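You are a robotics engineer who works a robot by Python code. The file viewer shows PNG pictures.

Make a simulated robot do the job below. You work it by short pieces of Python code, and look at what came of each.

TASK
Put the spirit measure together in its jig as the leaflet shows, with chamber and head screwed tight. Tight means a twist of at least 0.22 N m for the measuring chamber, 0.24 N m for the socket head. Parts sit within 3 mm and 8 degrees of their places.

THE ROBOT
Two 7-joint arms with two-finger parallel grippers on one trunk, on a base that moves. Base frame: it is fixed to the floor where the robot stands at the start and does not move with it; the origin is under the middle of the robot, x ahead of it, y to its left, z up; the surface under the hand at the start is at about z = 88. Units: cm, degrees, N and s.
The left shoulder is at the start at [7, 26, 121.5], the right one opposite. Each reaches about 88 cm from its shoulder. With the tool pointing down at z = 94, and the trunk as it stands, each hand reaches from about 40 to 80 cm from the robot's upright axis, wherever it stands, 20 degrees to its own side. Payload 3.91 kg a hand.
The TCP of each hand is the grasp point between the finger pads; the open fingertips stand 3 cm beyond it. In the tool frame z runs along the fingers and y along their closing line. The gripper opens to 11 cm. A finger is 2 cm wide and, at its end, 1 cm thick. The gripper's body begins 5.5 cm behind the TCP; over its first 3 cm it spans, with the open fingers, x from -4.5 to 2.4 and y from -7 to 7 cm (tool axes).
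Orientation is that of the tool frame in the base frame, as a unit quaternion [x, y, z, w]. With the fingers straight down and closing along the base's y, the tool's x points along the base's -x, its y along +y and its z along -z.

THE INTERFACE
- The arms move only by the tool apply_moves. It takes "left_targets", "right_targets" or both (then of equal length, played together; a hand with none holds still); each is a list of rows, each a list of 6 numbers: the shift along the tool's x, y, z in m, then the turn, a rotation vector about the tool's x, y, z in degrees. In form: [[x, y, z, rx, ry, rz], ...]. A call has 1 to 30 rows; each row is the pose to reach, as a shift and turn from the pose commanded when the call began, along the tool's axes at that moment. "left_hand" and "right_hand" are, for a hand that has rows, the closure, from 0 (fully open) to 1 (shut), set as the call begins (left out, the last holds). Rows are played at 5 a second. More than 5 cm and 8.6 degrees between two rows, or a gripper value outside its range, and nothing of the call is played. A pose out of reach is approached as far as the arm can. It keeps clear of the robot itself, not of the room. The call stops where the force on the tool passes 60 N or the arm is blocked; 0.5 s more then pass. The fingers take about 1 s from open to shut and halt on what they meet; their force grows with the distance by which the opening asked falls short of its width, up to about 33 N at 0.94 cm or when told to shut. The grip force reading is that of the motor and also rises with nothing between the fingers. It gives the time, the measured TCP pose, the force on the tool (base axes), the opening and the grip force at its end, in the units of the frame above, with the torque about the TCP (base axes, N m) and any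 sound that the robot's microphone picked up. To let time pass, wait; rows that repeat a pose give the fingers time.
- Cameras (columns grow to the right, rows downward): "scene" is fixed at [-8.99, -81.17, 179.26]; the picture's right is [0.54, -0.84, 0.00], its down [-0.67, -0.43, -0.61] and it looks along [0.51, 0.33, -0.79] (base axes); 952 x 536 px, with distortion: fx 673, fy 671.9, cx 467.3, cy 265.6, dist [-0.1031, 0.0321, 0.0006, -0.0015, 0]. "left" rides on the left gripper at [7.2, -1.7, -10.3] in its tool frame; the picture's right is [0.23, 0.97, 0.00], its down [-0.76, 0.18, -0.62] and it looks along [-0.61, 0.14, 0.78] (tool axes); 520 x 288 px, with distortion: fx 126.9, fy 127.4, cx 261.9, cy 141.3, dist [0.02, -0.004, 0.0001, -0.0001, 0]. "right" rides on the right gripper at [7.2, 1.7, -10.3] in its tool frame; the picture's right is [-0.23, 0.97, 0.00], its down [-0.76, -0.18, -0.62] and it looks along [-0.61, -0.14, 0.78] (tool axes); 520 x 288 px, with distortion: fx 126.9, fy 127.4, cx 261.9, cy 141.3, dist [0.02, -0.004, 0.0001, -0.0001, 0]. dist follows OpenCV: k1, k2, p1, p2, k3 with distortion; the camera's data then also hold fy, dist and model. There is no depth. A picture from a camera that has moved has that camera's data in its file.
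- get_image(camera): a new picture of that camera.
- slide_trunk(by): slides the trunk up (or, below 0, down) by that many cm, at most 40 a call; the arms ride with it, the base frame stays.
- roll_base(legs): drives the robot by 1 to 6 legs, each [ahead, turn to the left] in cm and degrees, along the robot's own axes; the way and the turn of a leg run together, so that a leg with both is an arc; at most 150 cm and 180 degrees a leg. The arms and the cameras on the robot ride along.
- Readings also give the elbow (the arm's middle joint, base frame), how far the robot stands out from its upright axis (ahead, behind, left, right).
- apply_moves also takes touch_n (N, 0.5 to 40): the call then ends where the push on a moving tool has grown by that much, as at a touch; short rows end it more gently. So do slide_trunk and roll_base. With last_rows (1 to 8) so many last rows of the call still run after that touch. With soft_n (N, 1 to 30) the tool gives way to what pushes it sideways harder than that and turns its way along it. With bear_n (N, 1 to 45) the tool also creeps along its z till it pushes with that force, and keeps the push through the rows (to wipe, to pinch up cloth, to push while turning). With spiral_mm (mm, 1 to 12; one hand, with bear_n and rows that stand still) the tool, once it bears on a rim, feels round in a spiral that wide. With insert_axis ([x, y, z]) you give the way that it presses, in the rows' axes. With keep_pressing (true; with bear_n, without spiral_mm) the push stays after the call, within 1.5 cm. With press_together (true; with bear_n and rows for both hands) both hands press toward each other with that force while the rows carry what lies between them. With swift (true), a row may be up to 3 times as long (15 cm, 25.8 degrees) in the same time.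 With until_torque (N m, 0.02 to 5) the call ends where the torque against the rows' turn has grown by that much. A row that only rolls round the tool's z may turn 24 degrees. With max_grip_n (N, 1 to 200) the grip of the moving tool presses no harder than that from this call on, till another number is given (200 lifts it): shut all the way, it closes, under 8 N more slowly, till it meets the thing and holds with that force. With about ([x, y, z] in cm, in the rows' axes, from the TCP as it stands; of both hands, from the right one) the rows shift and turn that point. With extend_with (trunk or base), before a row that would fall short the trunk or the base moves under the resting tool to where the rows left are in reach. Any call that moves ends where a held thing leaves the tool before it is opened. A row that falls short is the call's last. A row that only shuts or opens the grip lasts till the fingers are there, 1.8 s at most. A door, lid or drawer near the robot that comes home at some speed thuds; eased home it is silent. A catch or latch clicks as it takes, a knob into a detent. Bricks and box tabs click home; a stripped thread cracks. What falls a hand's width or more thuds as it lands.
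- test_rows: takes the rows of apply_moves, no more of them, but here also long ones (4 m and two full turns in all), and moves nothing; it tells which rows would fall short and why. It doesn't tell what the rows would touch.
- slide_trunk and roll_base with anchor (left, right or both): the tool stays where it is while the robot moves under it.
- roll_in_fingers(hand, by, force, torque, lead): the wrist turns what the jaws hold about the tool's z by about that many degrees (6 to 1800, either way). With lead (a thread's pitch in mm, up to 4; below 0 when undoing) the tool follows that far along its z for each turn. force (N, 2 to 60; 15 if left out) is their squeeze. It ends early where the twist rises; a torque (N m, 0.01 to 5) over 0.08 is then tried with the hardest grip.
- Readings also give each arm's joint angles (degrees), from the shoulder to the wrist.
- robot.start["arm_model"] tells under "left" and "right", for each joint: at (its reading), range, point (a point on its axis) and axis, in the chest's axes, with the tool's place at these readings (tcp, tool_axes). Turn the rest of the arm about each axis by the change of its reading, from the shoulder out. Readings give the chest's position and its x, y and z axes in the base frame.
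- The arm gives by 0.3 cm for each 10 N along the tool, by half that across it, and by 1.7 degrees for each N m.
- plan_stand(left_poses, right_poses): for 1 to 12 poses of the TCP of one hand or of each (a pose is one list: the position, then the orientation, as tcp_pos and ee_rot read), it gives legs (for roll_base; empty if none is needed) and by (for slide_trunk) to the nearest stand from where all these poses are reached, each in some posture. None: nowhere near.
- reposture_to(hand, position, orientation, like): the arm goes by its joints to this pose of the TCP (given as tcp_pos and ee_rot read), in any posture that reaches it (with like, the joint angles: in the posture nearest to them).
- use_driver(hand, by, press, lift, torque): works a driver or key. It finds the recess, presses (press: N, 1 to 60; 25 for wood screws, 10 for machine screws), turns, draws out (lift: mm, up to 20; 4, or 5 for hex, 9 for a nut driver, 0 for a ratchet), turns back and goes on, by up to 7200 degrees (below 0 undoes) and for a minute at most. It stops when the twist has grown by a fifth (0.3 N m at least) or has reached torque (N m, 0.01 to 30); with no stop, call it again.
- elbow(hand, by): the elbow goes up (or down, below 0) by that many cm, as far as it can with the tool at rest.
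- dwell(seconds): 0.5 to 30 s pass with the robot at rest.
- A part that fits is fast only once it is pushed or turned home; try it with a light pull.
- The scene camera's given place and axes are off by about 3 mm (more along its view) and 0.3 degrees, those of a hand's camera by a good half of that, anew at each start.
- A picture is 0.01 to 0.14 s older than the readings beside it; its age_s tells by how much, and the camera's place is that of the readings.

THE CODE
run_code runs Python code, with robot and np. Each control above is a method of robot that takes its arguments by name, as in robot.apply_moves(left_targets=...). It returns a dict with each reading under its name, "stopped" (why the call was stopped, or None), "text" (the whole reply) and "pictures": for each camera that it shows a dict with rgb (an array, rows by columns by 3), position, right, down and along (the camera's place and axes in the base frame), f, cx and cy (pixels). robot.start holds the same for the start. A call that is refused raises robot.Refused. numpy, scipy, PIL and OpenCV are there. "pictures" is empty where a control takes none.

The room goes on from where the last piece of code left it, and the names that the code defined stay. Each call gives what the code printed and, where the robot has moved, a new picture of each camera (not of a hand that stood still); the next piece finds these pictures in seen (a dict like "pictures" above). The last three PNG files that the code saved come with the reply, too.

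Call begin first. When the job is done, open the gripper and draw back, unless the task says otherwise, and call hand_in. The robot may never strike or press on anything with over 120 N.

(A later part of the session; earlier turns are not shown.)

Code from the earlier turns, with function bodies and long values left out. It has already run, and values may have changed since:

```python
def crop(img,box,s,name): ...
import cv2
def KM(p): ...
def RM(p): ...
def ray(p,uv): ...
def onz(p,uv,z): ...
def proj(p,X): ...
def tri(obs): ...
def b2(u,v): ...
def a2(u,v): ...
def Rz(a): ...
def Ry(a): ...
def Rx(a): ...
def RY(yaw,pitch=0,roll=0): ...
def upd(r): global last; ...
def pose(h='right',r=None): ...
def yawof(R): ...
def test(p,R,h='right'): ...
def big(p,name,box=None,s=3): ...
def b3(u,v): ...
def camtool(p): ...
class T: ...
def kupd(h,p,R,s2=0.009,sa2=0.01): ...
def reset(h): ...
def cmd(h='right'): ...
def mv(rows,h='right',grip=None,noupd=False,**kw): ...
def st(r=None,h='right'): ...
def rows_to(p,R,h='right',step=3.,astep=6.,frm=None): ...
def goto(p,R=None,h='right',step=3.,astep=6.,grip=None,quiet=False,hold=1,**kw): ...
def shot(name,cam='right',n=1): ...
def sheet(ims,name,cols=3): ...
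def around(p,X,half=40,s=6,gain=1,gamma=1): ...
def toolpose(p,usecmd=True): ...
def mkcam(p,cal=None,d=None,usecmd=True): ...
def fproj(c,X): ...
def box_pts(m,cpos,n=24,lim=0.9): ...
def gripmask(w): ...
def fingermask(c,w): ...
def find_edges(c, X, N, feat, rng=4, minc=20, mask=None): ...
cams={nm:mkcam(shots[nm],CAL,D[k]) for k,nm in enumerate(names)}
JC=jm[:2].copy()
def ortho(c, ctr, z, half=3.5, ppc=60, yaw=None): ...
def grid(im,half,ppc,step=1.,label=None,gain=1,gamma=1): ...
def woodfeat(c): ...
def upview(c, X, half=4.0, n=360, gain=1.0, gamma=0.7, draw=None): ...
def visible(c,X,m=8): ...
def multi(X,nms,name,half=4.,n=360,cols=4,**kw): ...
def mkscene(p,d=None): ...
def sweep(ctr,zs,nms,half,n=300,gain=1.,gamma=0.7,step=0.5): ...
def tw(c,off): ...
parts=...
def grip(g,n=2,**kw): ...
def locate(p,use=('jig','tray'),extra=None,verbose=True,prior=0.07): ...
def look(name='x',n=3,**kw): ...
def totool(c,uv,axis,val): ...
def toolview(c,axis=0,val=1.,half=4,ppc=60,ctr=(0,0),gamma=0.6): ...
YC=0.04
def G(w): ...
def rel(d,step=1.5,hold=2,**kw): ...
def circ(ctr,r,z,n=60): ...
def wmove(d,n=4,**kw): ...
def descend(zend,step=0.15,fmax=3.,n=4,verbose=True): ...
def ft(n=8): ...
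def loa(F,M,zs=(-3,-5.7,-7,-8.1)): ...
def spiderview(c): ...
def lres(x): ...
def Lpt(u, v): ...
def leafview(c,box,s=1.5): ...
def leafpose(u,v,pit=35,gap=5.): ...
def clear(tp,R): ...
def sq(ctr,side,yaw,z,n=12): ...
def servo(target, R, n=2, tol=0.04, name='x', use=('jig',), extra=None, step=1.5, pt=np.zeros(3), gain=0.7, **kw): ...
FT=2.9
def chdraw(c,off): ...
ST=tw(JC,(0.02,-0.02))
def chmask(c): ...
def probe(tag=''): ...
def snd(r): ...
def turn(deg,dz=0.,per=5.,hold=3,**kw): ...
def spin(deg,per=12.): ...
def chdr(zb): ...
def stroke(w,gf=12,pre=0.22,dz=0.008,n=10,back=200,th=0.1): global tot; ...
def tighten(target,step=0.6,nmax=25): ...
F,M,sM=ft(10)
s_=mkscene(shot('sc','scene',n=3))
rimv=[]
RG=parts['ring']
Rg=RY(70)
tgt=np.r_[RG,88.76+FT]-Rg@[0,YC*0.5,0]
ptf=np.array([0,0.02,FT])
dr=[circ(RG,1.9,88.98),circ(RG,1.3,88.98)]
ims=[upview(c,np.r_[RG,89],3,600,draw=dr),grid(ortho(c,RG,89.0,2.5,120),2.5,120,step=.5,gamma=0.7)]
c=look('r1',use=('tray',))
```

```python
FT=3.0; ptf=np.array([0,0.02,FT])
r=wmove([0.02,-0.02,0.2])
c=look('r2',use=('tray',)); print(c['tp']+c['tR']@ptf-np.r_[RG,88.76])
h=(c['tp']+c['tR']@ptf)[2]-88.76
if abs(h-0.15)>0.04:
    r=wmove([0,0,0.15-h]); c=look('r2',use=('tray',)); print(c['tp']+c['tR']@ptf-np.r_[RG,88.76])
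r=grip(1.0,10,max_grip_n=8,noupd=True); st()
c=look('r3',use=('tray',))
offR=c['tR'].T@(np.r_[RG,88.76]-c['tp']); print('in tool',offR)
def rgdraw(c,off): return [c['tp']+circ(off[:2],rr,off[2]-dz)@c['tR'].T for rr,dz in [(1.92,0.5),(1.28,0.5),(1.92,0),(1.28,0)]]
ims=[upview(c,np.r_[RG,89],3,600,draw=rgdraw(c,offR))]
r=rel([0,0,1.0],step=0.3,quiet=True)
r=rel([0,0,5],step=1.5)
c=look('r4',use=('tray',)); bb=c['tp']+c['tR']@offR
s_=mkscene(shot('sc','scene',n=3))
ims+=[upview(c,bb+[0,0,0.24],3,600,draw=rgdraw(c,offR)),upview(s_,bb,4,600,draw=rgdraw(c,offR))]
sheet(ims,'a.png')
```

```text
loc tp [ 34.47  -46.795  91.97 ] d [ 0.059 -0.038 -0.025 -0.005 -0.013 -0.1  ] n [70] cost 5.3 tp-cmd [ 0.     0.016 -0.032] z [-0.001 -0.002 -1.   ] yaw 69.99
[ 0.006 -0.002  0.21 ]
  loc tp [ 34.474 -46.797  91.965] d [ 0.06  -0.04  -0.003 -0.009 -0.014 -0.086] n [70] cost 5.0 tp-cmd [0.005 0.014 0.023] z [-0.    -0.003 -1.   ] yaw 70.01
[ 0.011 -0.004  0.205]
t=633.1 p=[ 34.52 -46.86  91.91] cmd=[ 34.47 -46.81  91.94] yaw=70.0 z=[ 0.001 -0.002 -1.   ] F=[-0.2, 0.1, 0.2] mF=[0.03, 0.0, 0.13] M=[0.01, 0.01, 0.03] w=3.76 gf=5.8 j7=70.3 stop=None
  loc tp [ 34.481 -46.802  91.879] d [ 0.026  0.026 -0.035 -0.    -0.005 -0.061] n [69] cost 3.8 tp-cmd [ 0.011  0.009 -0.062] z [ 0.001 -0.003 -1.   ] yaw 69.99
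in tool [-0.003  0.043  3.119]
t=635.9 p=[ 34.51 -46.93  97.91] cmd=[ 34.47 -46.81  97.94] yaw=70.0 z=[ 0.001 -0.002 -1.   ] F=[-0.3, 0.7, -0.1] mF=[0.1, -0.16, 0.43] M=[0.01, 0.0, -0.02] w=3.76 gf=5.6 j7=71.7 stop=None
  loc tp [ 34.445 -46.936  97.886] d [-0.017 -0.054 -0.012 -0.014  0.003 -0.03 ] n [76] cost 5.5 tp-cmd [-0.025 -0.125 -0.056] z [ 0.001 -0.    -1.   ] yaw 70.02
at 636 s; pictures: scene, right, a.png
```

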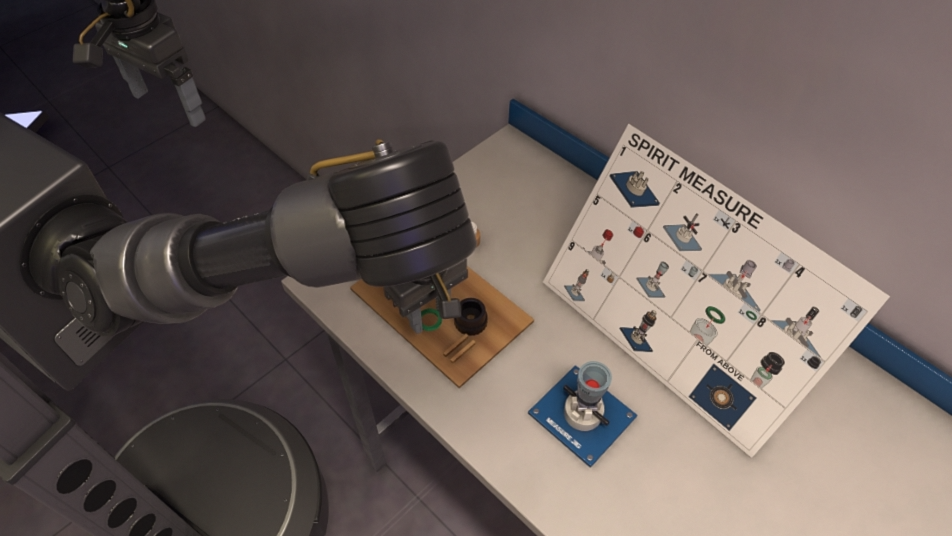

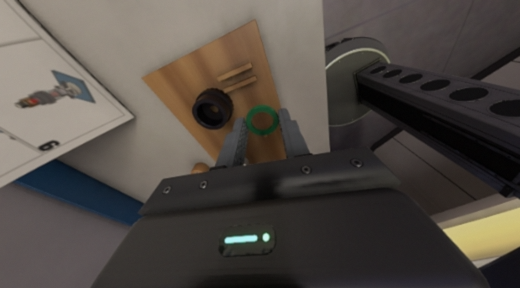

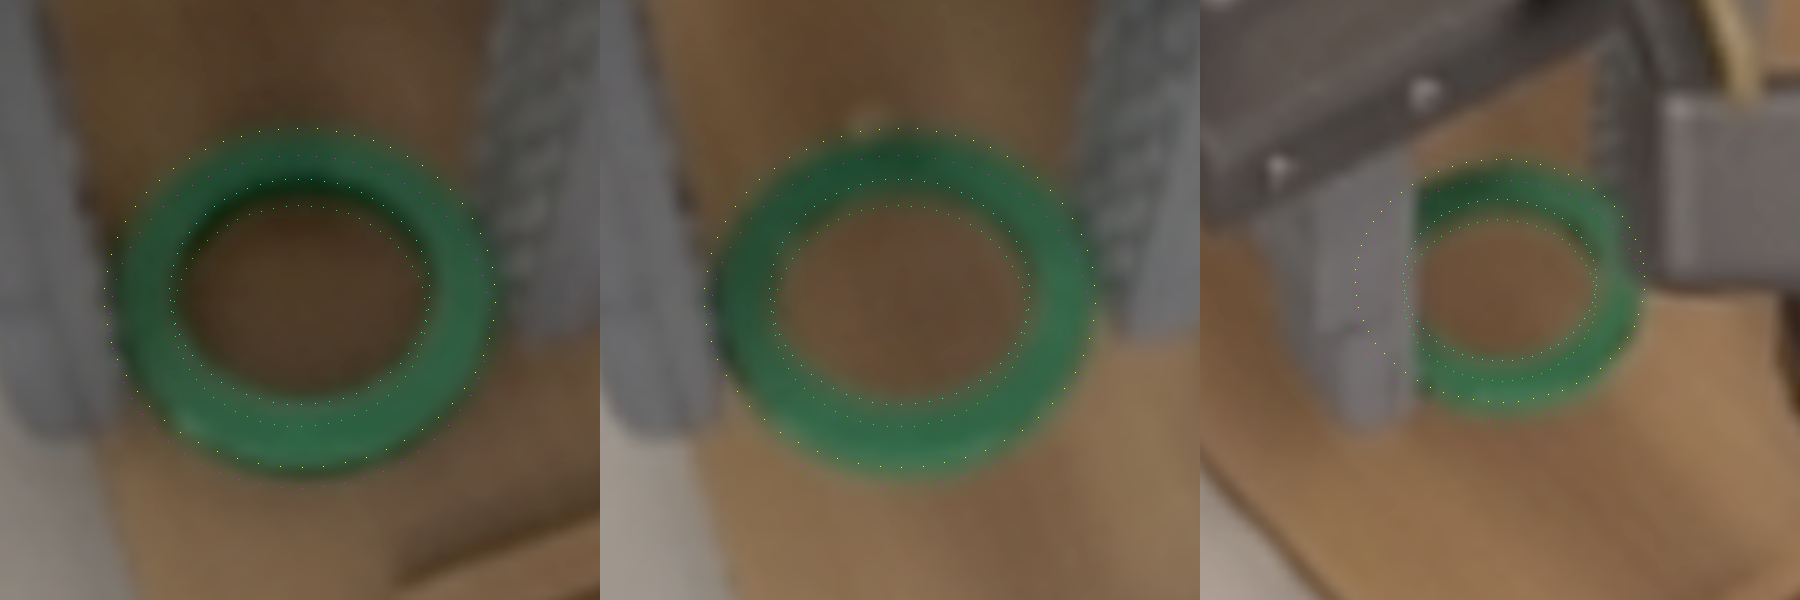

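```python
offR=np.array([0.0,-0.02,3.12]); Rp=RY(70); ZR=100.35
tgt=np.r_[ST,ZR]-Rp@offR
r=rel([0,0,8.5],step=2,quiet=True,hold=0)
r=goto(tgt+[0,0,3],Rp,step=2)
r=goto(tgt+[0,0,0.5],Rp,step=0.8,hold=2,touch_n=3)
def stackmask(c):
    m=np.zeros((288,520),np.uint8)
    uv=fproj(c,np.vstack([circ(ST,2.7,104.5),circ(ST,2.7,99),circ(ST,1.7,94.5)])); cv2.fillConvexPoly(m,cv2.convexHull(uv.astype(np.int32)),1)
    return m
c=servo(np.r_[ST,ZR+0.5],Rp,n=3,name='r5',pt=offR,extra=stackmask,tol=0.03)
s_=mkscene(shot('sc','scene',n=3))
dr=rgdraw(c,offR)[:2]+[circ(ST,2.22,ZR)]
sheet([upview(c,np.r_[ST,100.6],3,700,draw=dr),upview(s_,np.r_[ST,100.6],3.5,700,draw=dr)],'a.png',2)
```

```text
t=640.6 p=[ 36.01 -72.58 106.41] cmd=[ 36.08 -72.66 106.44] yaw=70.0 z=[ 0.  0. -1.] F=[-0.5, 0.4, -0.5] mF=None M=[-0.03, 0.04, -0.01] w=3.76 gf=5.8 j7=22.8 stop=None
t=642.1 p=[ 36.24 -72.73 103.97] cmd=[ 36.17 -72.72 103.97] yaw=70.0 z=[ 0.001 -0.002 -1.   ] F=[0.9, -0.7, -0.1] mF=[-0.01, 0.25, -0.31] M=[0.01, -0.03, 0.0] w=3.76 gf=5.4 j7=23.8 stop=None
  servo err [-0.072  0.004  0.037] [0.068 0.126 0.023] tp [ 36.202 -72.711 103.933]
  servo err [-0.028  0.095  0.049] [ 0.087  0.048 -0.058] tp [ 36.163 -72.802 103.921]
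  servo err [-0.019 -0.057  0.058] [ 0.081  0.084 -0.112] tp [ 36.152 -72.649 103.911]
  servo err [-0.021 -0.014 -0.025] [ 0.046  0.09  -0.091] tp [ 36.154 -72.694 103.995]
at 644 s; pictures: scene, right, a.png
```

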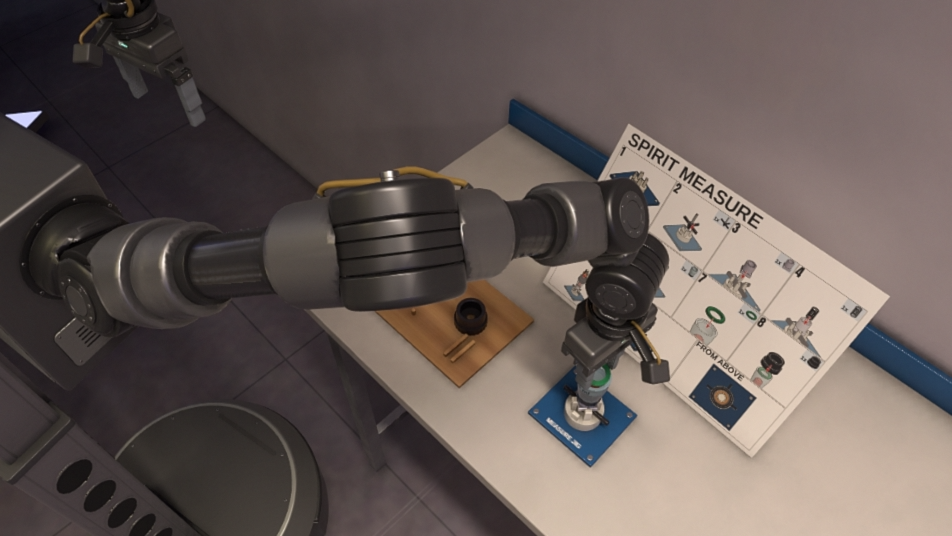

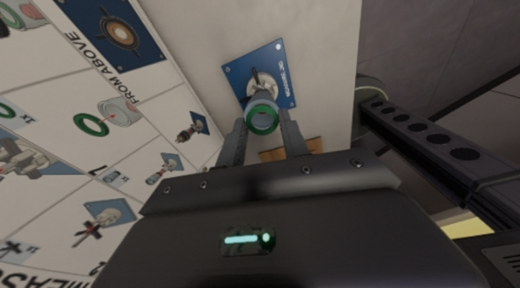

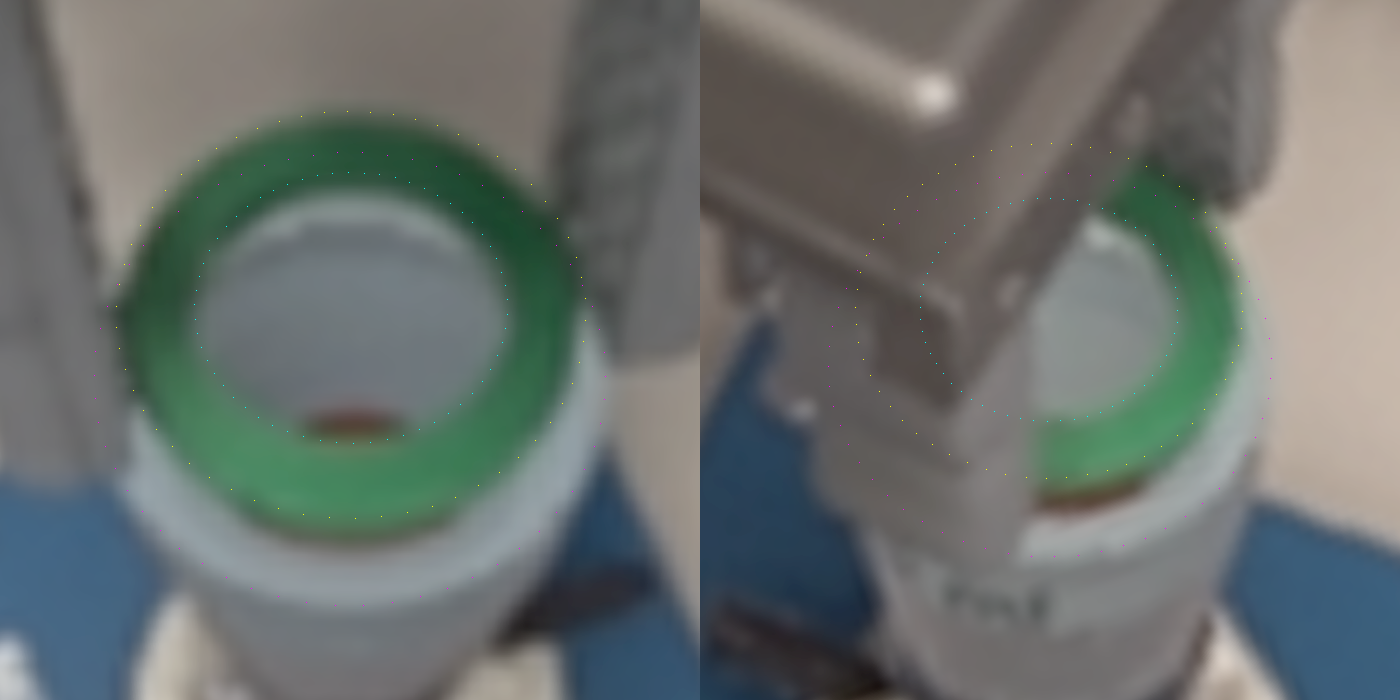

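```python
ok=descend(102.9,0.08,1.2)
c=look('r6',use=('jig',),extra=stackmask); print(c['tp']+c['tR']@offR-np.r_[ST,ZR])
F,M,sM=ft(6); print(F,M,loa(F,M,(-3,)))
s_=mkscene(shot('sc','scene',n=3))
dr=rgdraw(c,offR)[:2]+[circ(ST,2.22,ZR)]
sheet([upview(c,np.r_[ST,100.6],3,700,draw=dr),upview(s_,np.r_[ST,100.6],3.5,700,draw=dr)],'a.png',2)
```

```text
cmd z 103.99 [36.16, -72.78, 103.94] [0.34 0.09 0.13] [0.02, -0.01, 0.03] 3.76 
   cmd z 103.91 [36.16, -72.78, 103.94] [-0.1   0.08 -0.1 ] [-0.04, 0.0, 0.01] 3.76 
   cmd z 103.83 [36.12, -72.59, 103.8] [0.62 0.54 0.48] [0.01, 0.01, -0.01] 3.76 
   cmd z 103.75 [36.24, -72.65, 103.55] [ 0.29  0.08 -0.01] [0.02, -0.02, 0.04] 3.76 
   cmd z 103.67 [36.24, -72.65, 103.55] [-0.06 -0.01 -0.1 ] [0.02, 0.01, -0.01] 3.76 
   cmd z 103.59 [36.24, -72.65, 103.55] [-0.08 -0.14 -0.48] [-0.02, 0.01, 0.01] 3.76 
   cmd z 103.51 [35.99, -72.74, 103.42] [-0.55 -0.23  0.16] [-0.01, 0.02, 0.02] 3.76 
   cmd z 103.43 [36.22, -72.71, 103.31] [ 0.05 -0.08  0.09] [0.0, 0.01, -0.01] 3.76 
   cmd z 103.35 [36.23, -72.71, 103.3] [-0.27  0.04 -0.33] [-0.01, -0.01, 0.01] 3.76 
   cmd z 103.27 [36.11, -72.77, 103.32] [-0.35  0.41  1.2 ] [0.03, 0.02, -0.01] 3.76 
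   cmd z 103.19 [36.11, -72.76, 103.32] [-0.1  -0.07  2.8 ] [-0.02, 0.03, -0.01] 3.76 
  loc tp [ 36.135 -72.722 103.272] d [ 0.078 -0.027 -0.003  0.002 -0.015 -0.018] n [103] cost 11.6 tp-cmd [ 0.05  -0.035  0.081] z [ 0.    -0.003 -1.   ] yaw 70.02
[-0.002 -0.02  -0.198]
[-0.042  0.02   2.907] [ 0.002  0.002 -0.013] [array([-0.02,  0.03, -3.  ])]
at 657 s; pictures: scene, right, a.png
```

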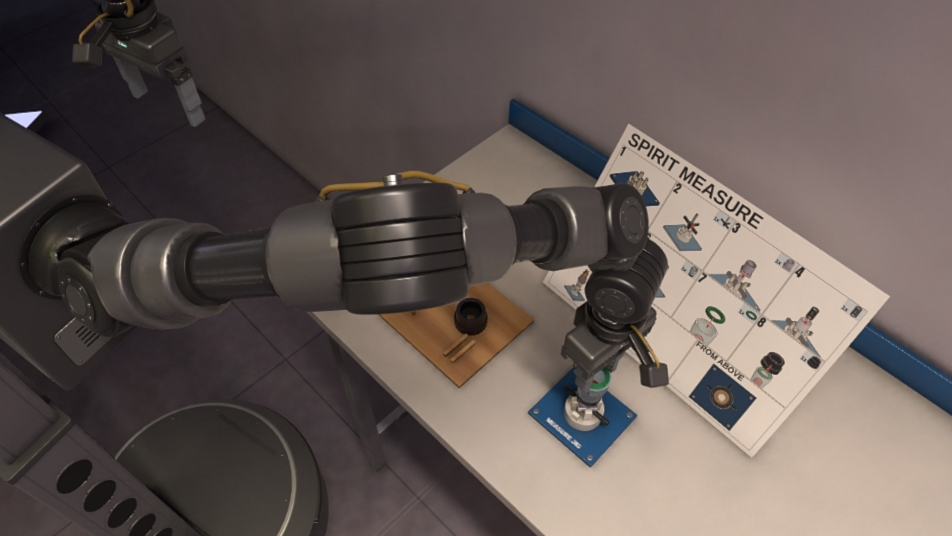

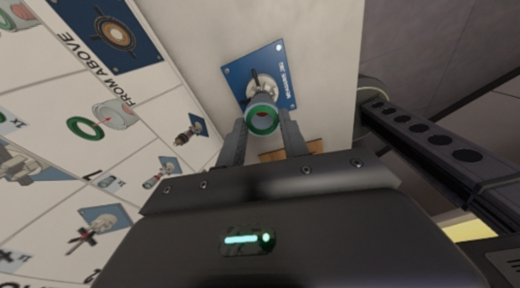

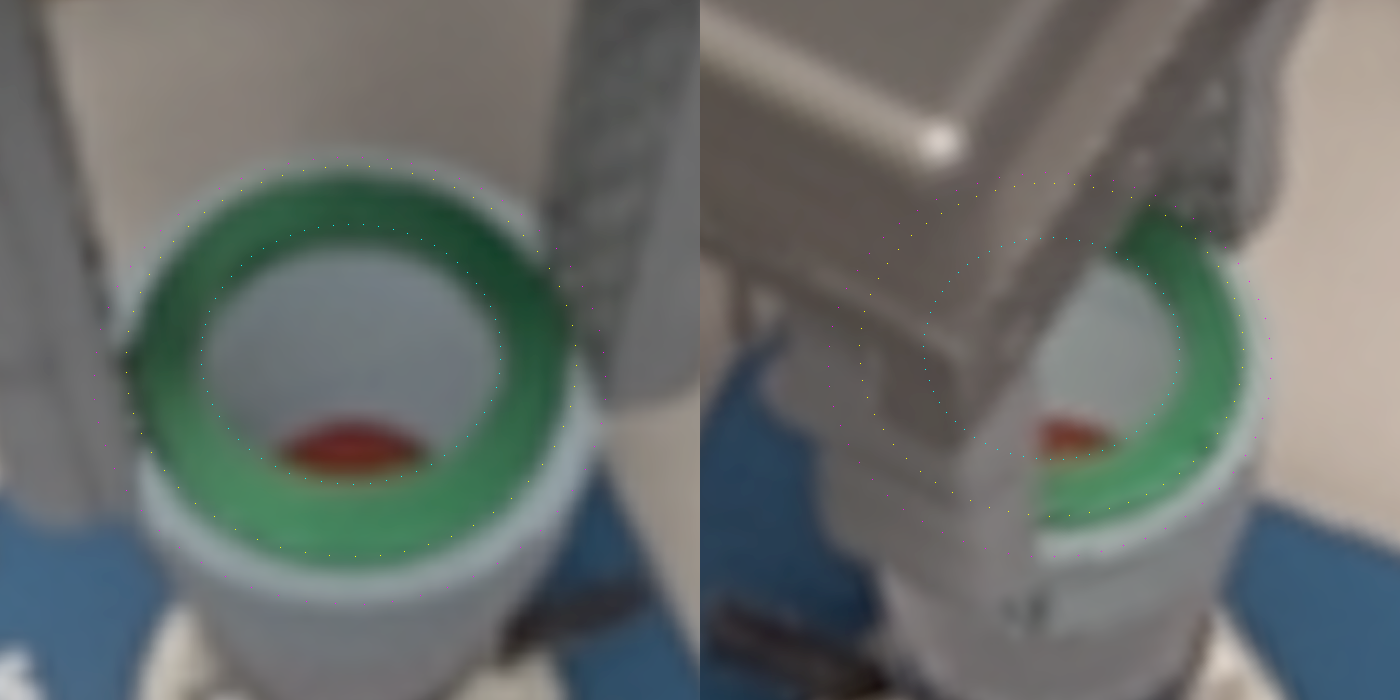

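```python
r=wmove([0,0,0.14]); st()
r=grip(G(5.2),8,noupd=True); st()
r=rel([0,0,2.5],step=1)
v=[look('x',use=('jig',),extra=stackmask)]
for k,(yaw,pit,d,z) in enumerate([(77,0,(1,5),105.5),(77,45,(1,2),104.8),(20,25,(0.5,0.3),105.5)]):
    r=goto(np.r_[JC+d,z],RY(yaw,pit),astep=8,hold=2,quiet=True,grip=G(8))
    v.append(look('x',use=('jig',)))
dr=[circ(ST,2.22,100.3),circ(ST,1.6,100.5)]
sheet([upview(c,np.r_[ST,100.2],3,640,draw=dr) for c in v],'a.png',2)
r=goto(np.r_[JC,107],RY(40),astep=8,quiet=True)
```

```text
t=658.0 p=[ 36.08 -72.72 103.33] cmd=[ 36.09 -72.69 103.33] yaw=70.0 z=[ 0.001 -0.002 -1.   ] F=[-0.5, -0.3, -0.5] mF=[0.04, -0.23, 0.95] M=[-0.03, 0.0, -0.04] w=3.74 gf=5.7 j7=24.0 stop=None
t=660.0 p=[ 36.08 -72.64 103.38] cmd=[ 36.09 -72.69 103.33] yaw=70.0 z=[ 0.001 -0.002 -1.   ] F=[-0.3, 0.7, 0.8] mF=[-0.02, 0.11, 0.12] M=[-0.01, 0.0, -0.02] w=5.27 gf=0.0 j7=23.9 stop=None
t=661.1 p=[ 36.11 -72.82 105.85] cmd=[ 36.09 -72.69 105.83] yaw=70.0 z=[ 0.001 -0.002 -1.   ] F=[1.0, -0.6, 0.3] mF=[-0.51, 0.17, 0.17] M=[0.0, 0.03, -0.01] w=5.27 gf=0.2 j7=22.9 stop=None
  loc tp [ 36.156 -72.719 105.829] d [ 0.086  0.005 -0.043  0.008 -0.018 -0.016] n [104] cost 12.8 tp-cmd [ 0.071 -0.031 -0.003] z [ 0.003 -0.003 -1.   ] yaw 70.06
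  loc tp [ 37.203 -67.942 105.392] d [ 0.013 -0.119 -0.064 -0.013 -0.002 -0.005] n [147] cost 25.2 tp-cmd [ 0.028 -0.178 -0.077] z [ 0.001 -0.002 -1.   ] yaw 76.84
  loc tp [ 37.165 -70.658 104.919] d [ 0.012 -0.001  0.043 -0.    -0.002  0.003] n [35] cost 1.3 tp-cmd [0.007 0.    0.09 ] z [ 0.154  0.687 -0.71 ] yaw 77.14
  loc tp [ 36.58  -72.469 105.585] d [-0.056 -0.075  0.098 -0.001  0.01  -0.014] n [99] cost 16.9 tp-cmd [-0.069 -0.082  0.117] z [ 0.398  0.145 -0.906] yaw 19.87
at 668 s; pictures: scene, right, a.png
```

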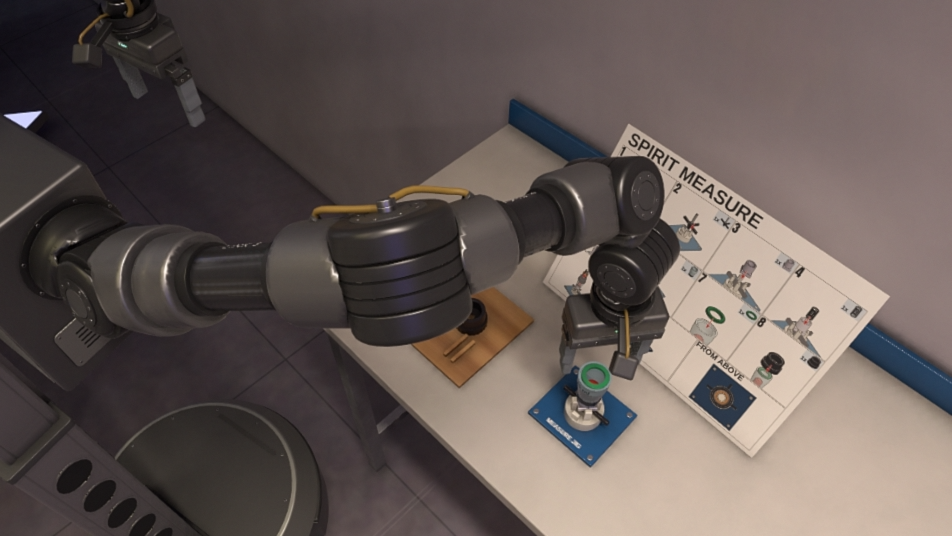

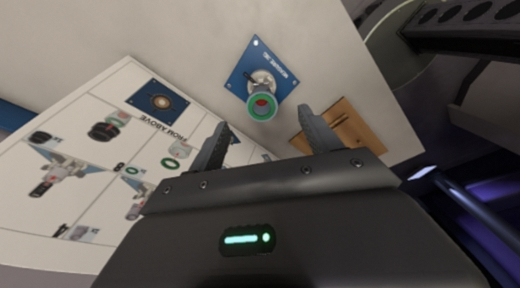

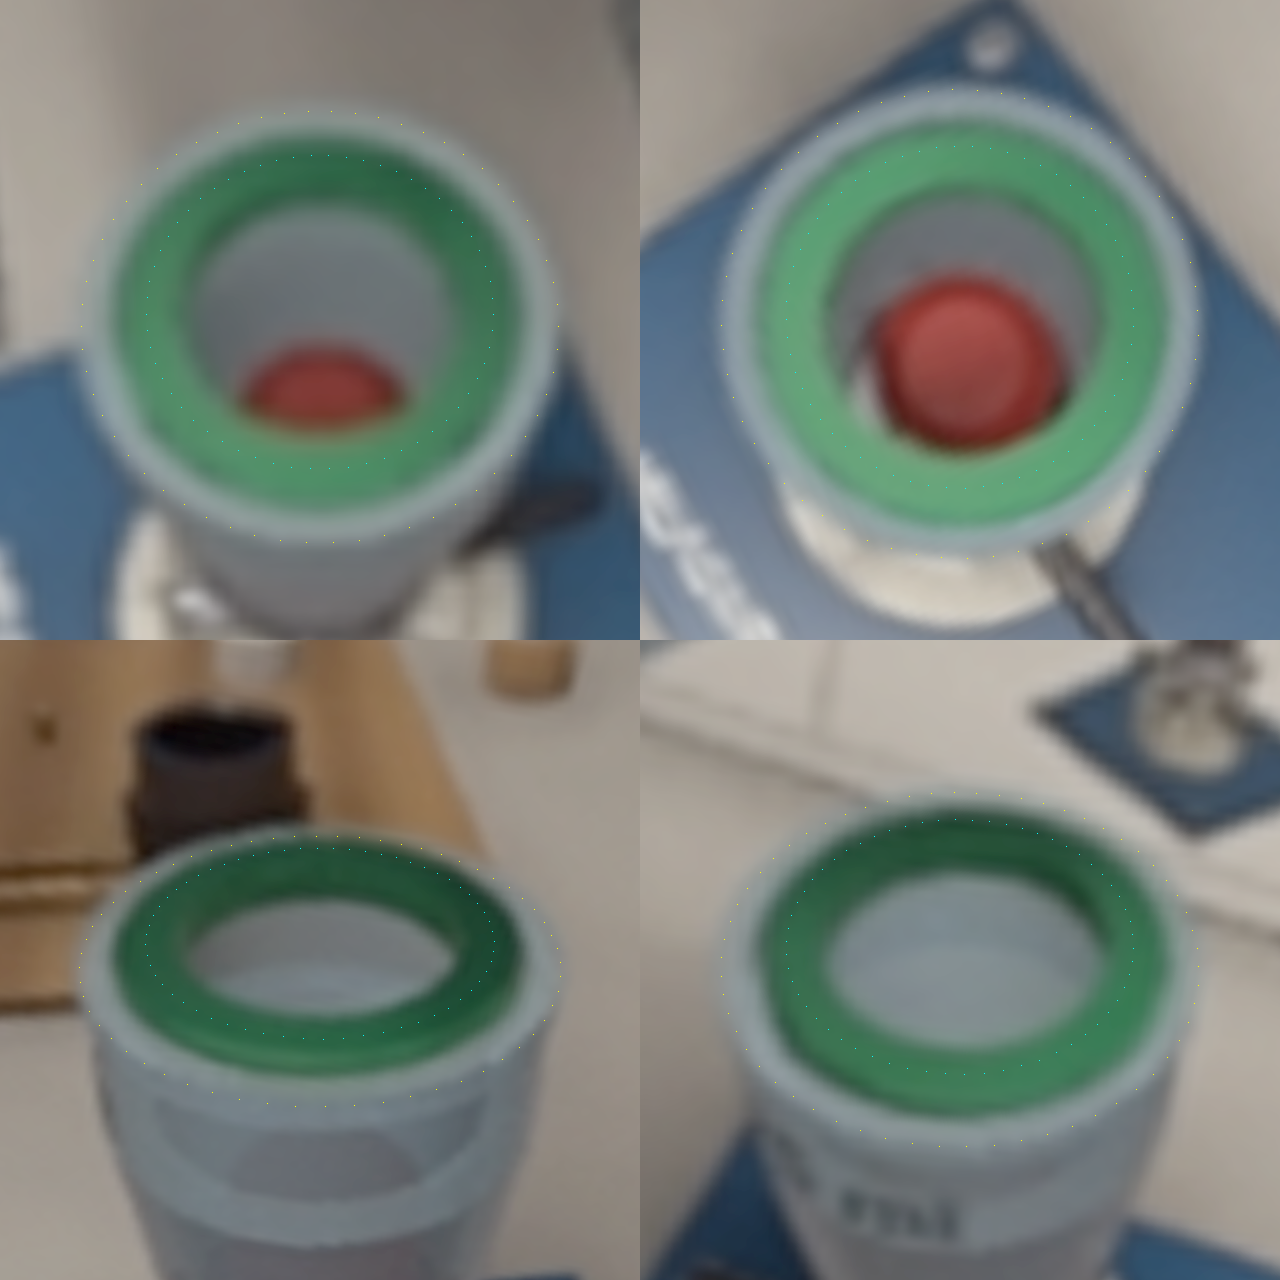

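```python
HD=parts['head']; Rg=RY(80); ptf=np.array([0,0.0,FT])
tgt=np.r_[HD,90.6]-Rg@ptf
r=goto([39,-58,107],Rg,quiet=True,grip=G(6.4),hold=0)
r=goto(tgt+[0,0,7],Rg,quiet=True)
r=goto(tgt+[0,0,2.5],Rg,step=1.5,hold=2)
c=servo(np.r_[HD,93.1],Rg,n=1,name='d0',use=('tray',),pt=ptf)
r=rel([0,0,-2.5],step=1,touch_n=3)
c=servo(np.r_[HD,90.6],Rg,n=2,name='d1',use=('tray',),pt=ptf)
dr=[circ(HD,2.3,92.25),circ(HD,1.75,92.25),circ(HD,2.6,88.76),circ(HD,2.6,90.2)]
sheet([upview(cams['d0'],np.r_[HD,91],3.8,600,draw=dr,gamma=0.5),upview(c,np.r_[HD,91],3.8,600,draw=dr,gamma=0.5),grid(ortho(c,HD,92.25,3,100),3,100,step=.5,gamma=0.5)],'a.png',3)
```

```text
t=673.4 p=[ 40.83 -50.33  95.91] cmd=[ 40.85 -50.24  96.06] yaw=79.9 z=[-0.002 -0.001 -1.   ] F=[0.5, -0.7, -1.1] mF=[0.4, 0.15, -0.21] M=[0.01, -0.02, -0.01] w=6.46 gf=0.1 j7=53.2 stop=None
  servo err [0.048 0.056 0.124] [0.074 0.049 0.092] tp [ 40.806 -50.267  95.976]
  servo err [ 0.077 -0.009  0.011] [0.045 0.019 0.113] tp [ 40.778 -50.204  96.089]
t=675.7 p=[ 41.02 -50.29  93.7 ] cmd=[ 40.88 -50.2   93.65] yaw=79.9 z=[-0.002 -0.001 -1.   ] F=[-0.6, -0.3, 0.3] mF=[-0.11, 0.16, 0.06] M=[0.0, 0.0, 0.0] w=6.46 gf=0.1 j7=53.2 stop=None
  servo err [-0.076 -0.056 -0.072] [0.096 0.057 0.11 ] tp [ 40.929 -50.154  93.672]
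  servo err [-0.013  0.025 -0.043] [ 0.023 -0.053  0.096] tp [ 40.872 -50.239  93.643]
at 676 s; pictures: scene, right, a.png
```

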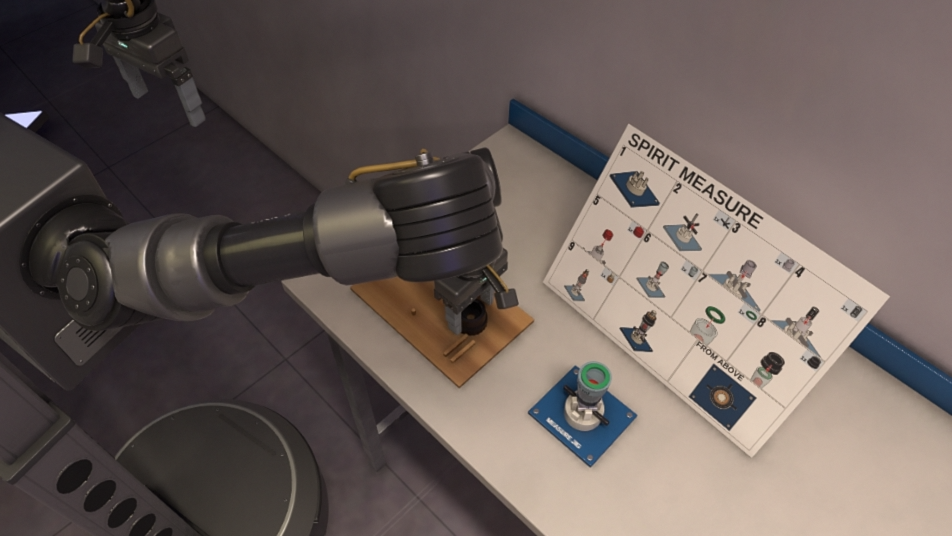

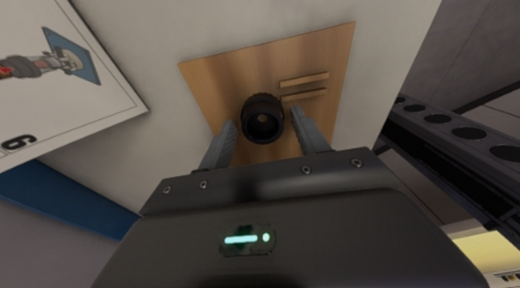

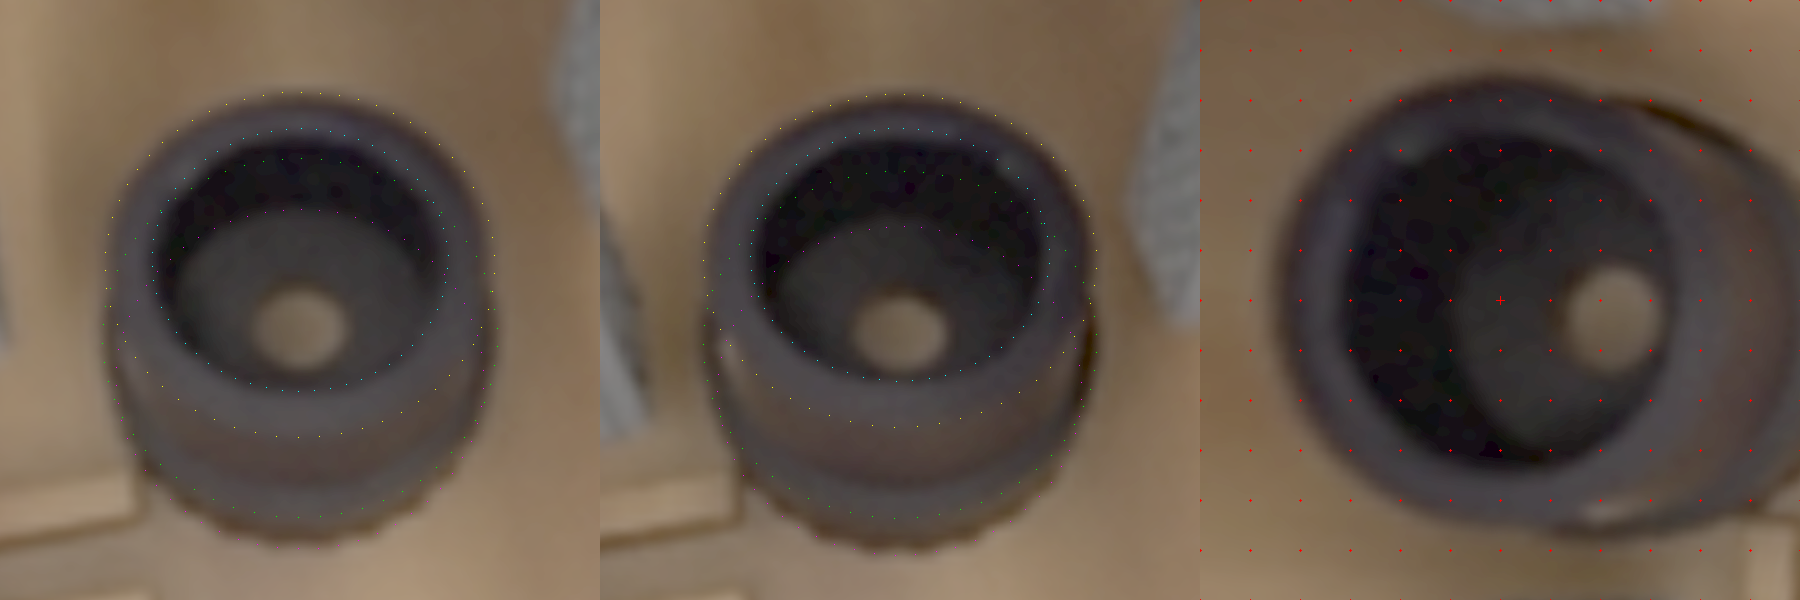

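```python
r=grip(1.0,8,max_grip_n=20,noupd=True); st()
c=look('d2',use=('tray',))
offD=c['tR'].T@(np.r_[HD,88.76]-c['tp']); print('in tool',offD)
def hddraw(c,off): return [c['tp']+circ(off[:2],rr,off[2]-dz)@c['tR'].T for rr,dz in [(2.28,3.45),(1.72,3.45),(2.6,0),(2.6,1.44)]]
ims=[upview(c,np.r_[HD,91],3.8,600,draw=hddraw(c,offD),gamma=0.5)]
r=rel([0,0,1.5],step=0.5,quiet=True)
r=rel([0,0,14],step=2.5,quiet=True,hold=0)
Rp=RY(80); offD[1]=0.0
tgt=np.r_[ST,101.2]-Rp@offD
r=goto(tgt+[0,0,3],Rp,step=2)
r=goto(tgt,Rp,step=0.8,hold=2,touch_n=3)
def stackmask(c):
    m=np.zeros((288,520),np.uint8)
    uv=fproj(c,np.vstack([circ(ST,3.0,105),circ(ST,3.0,99),circ(ST,1.7,94.5)])); cv2.fillConvexPoly(m,cv2.convexHull(uv.astype(np.int32)),1)
    return m
c=servo(np.r_[ST,101.2],Rp,n=3,name='d3',pt=offD,extra=stackmask,tol=0.03)
s_=mkscene(shot('sc','scene',n=3))
dr=hddraw(c,offD)+[circ(ST,2.22,100.3)]
sheet(ims+[upview(c,np.r_[ST,102],4,600,draw=dr,gamma=0.5),upview(s_,np.r_[ST,101.5],4.5,600,draw=dr)],'a.png',3)
```

```text
t=679.0 p=[ 40.9  -50.36  93.71] cmd=[ 40.83 -50.24  93.6 ] yaw=79.9 z=[-0.001  0.002 -1.   ] F=[0.2, 0.1, 0.6] mF=[-0.19, 0.11, 0.48] M=[0.01, -0.03, -0.03] w=4.47 gf=19.0 j7=53.0 stop=None
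  loc tp [ 40.867 -50.224  93.592] d [ 0.022  0.038 -0.061  0.021 -0.005 -0.033] n [71] cost 6.5 tp-cmd [ 0.035  0.016 -0.003] z [-0.001 -0.002 -1.   ] yaw 79.91
in tool [-0.017  0.009  4.832]
t=684.7 p=[ 36.14 -72.88 108.97] cmd=[ 36.15 -72.79 109.01] yaw=79.9 z=[-0.001  0.004 -1.   ] F=[-0.4, 0.1, 0.6] mF=None M=[0.02, 0.01, -0.02] w=4.47 gf=19.4 j7=6.3 stop=None
t=686.5 p=[ 36.02 -72.7  106.14] cmd=[ 36.12 -72.72 106.06] yaw=79.9 z=[ 0.  0. -1.] F=[-0.4, -0.4, -0.8] mF=[0.19, 0.39, -0.16] M=[-0.03, 0.01, -0.02] w=4.47 gf=19.3 j7=8.2 stop=None
  servo err [-0.007 -0.028 -0.053] [-0.067 -0.046  0.122] tp [ 36.164 -72.713 106.085]
at 687 s; pictures: scene, right, a.png
```

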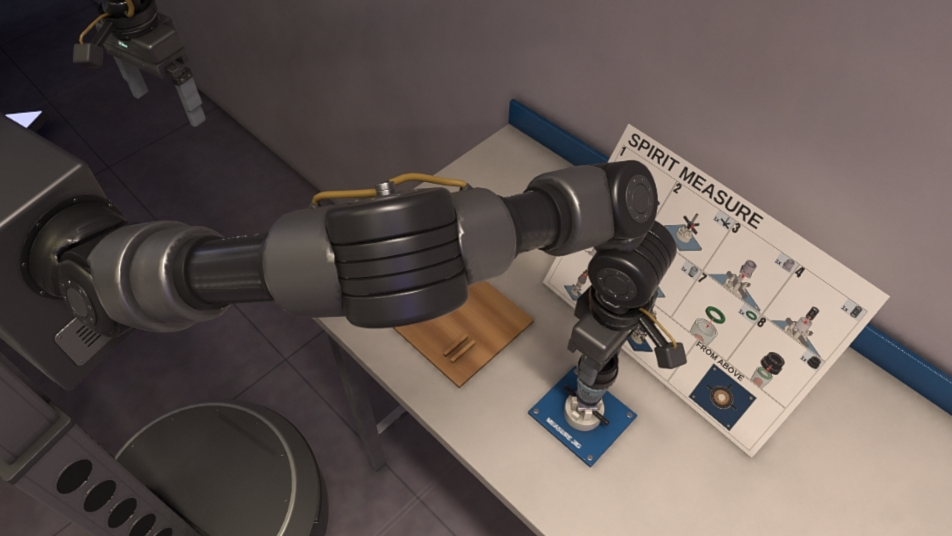

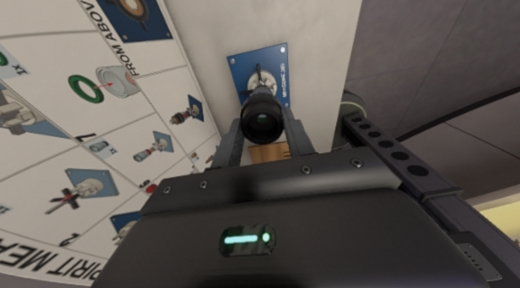

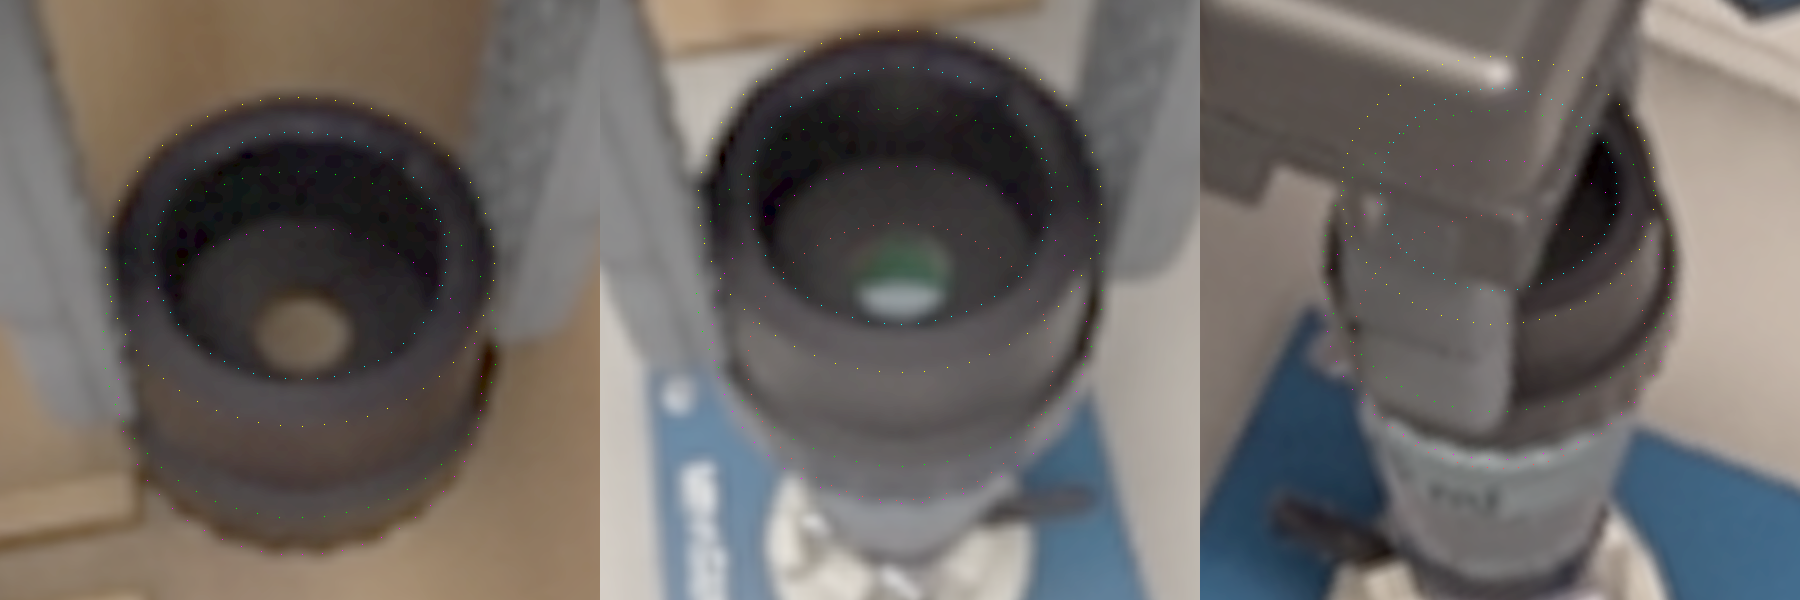

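```python
r=wmove([-0.02,-0.02,-0.4])
ok=descend(103.8,0.1,3.5)
def probe(tag='',off=None):
    off=offD if off is None else off
    F,M,sM=ft(5); c=look('x',use=('jig',),extra=stackmask,verbose=False); bb=c['tp']+c['tR']@off
    print(tag,'F',F,'M',M,'at',loa(F,M,(-off[2],))[0],'bottom',bb-np.r_[ST,0],'cmd',cmd()[0],'z',c['tR'][:,2],'yaw %.1f'%yawof(c['tR'])); return c
c=probe()
s_=mkscene(shot('sc','scene',n=3))
dr=hddraw(c,offD)
sheet([upview(c,np.r_[ST,101],4,600,draw=dr,gamma=0.5),upview(s_,np.r_[ST,100.5],4.5,600,draw=dr)],'a.png',2)
```

```text
cmd z 105.56 [36.23, -72.71, 105.63] [-0.45 -0.02  0.01] [-0.03, -0.02, -0.03] 4.47 
   cmd z 105.46 [36.23, -72.74, 105.59] [-0.11  0.2  -0.25] [-0.04, 0.0, 0.01] 4.47 
   cmd z 105.36 [36.14, -72.72, 105.46] [ 0.01 -0.36 -0.82] [0.0, 0.0, -0.01] 4.47 
   cmd z 105.26 [35.94, -72.73, 105.27] [ 0.08 -0.02 -0.21] [0.0, 0.01, 0.03] 4.47 
   cmd z 105.16 [36.26, -72.93, 105.12] [ 0.13 -0.24 -0.3 ] [0.02, 0.01, 0.0] 4.47 
   cmd z 105.06 [36.19, -72.85, 105.03] [ 0.07 -0.47 -0.32] [-0.01, 0.04, -0.02] 4.47 
   cmd z 104.96 [36.06, -72.79, 104.92] [-0.09  0.13  0.07] [-0.03, -0.04, -0.02] 4.47 
   cmd z 104.86 [36.04, -72.78, 104.86] [ 0.36  0.38 -0.77] [0.03, -0.02, 0.02] 4.47 
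   cmd z 104.76 [36.12, -72.8, 104.74] [ 0.31 -0.23  0.16] [-0.04, -0.08, -0.01] 4.47 
   cmd z 104.66 [36.05, -72.81, 104.96] [ 1.15 -0.04  3.15] [-0.07, -0.16, 0.0] 4.47 
   cmd z 104.56 [36.08, -72.82, 104.95] [ 0.33 -0.22  5.12] [-0.02, -0.04, 0.0] 4.47 
 F [ 0.54  -0.114  4.55 ] M [-0.018 -0.038 -0.012] at [ 0.27 -0.24 -4.83] bottom [-0.065  0.012 99.965] cmd [ 36.095 -72.745 104.563] z [ 0.001 -0.002 -1.   ] yaw 79.9
at 700 s; pictures: scene, right, a.png
```

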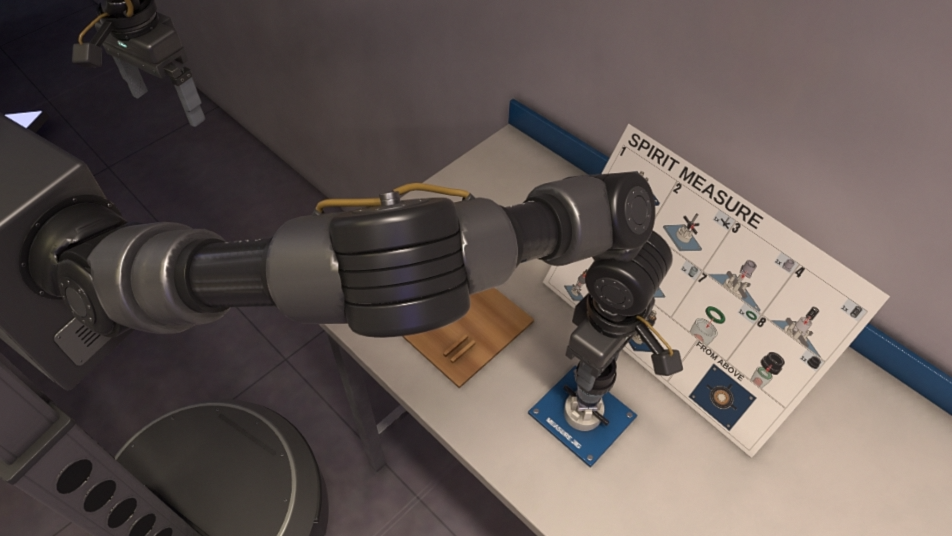

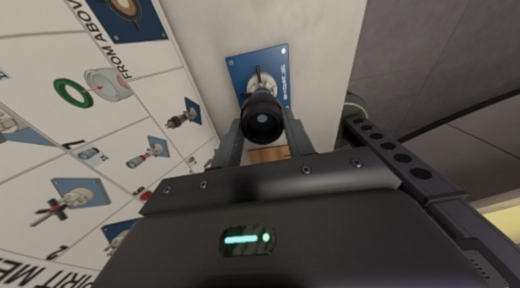

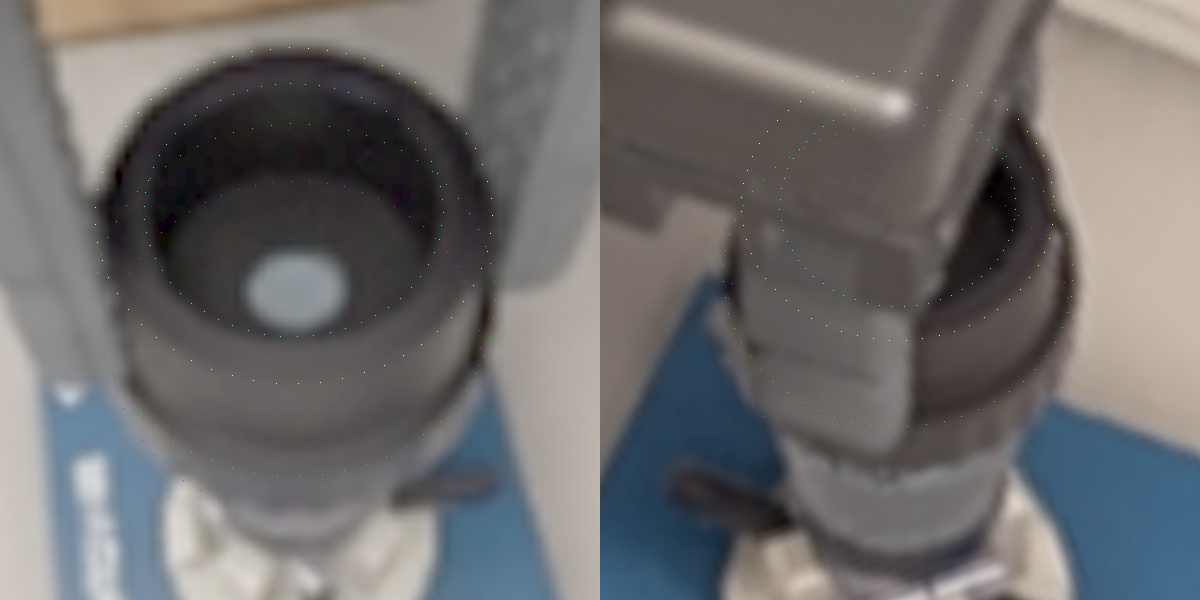

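```python
tot=0
r=wmove([0.02,0,-0.03])
for i in range(7):
    r,d=turn(20,0.008,until_torque=0.12); tot+=d
    if r['stopped'] or abs(r['right_moment'][2])>0.16: break
print(tot); c=probe()
s_=mkscene(shot('sc','scene',n=3))
dr=hddraw(c,offD)
sheet([upview(c,np.r_[ST,101],4,600,draw=dr,gamma=0.5),upview(s_,np.r_[ST,97],7,600,draw=dr)],'a.png',2)
```

```text
turn 19.9 p [36.13, -72.64, 104.86] cmdz 104.52 F [-0.77, -0.08, 6.72] M [0.04, 0.08, 0.02] w 4.47 j7 26.8  
turn 19.9 p [36.13, -72.68, 104.85] cmdz 104.52 F [-0.53, 0.34, 6.87] M [0.07, 0.05, 0.02] w 4.47 j7 44.4  
turn 19.9 p [36.14, -72.63, 104.84] cmdz 104.51 F [-0.41, -0.2, 4.03] M [-0.06, -0.01, 0.02] w 4.47 j7 64.1  
turn 20.1 p [36.13, -72.69, 104.83] cmdz 104.50 F [-0.5, 0.67, 4.59] M [0.05, 0.02, 0.04] w 4.47 j7 84.0  
turn 20.0 p [36.11, -72.67, 104.82] cmdz 104.49 F [-0.76, 0.37, 6.38] M [0.05, 0.1, 0.06] w 4.47 j7 103.8  
turn 20.1 p [36.12, -72.68, 104.81] cmdz 104.48 F [-0.14, 0.66, 4.04] M [0.0, 0.0, 0.02] w 4.47 j7 123.7  
turn 19.9 p [36.17, -72.83, 104.75] cmdz 104.48 F [-0.45, 0.56, 4.51] M [0.05, 0.08, 0.05] w 4.47 j7 143.4  
139.68000598103964
 F [-0.684  0.482  4.752] M [0.04  0.06  0.024] at [-0.52  0.42 -4.83] bottom [ 0.068 -0.07  99.795] cmd [ 36.115 -72.745 104.477] z [-0.     0.004 -1.   ] yaw -59.7
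at 714 s; pictures: scene, right, a.png
```

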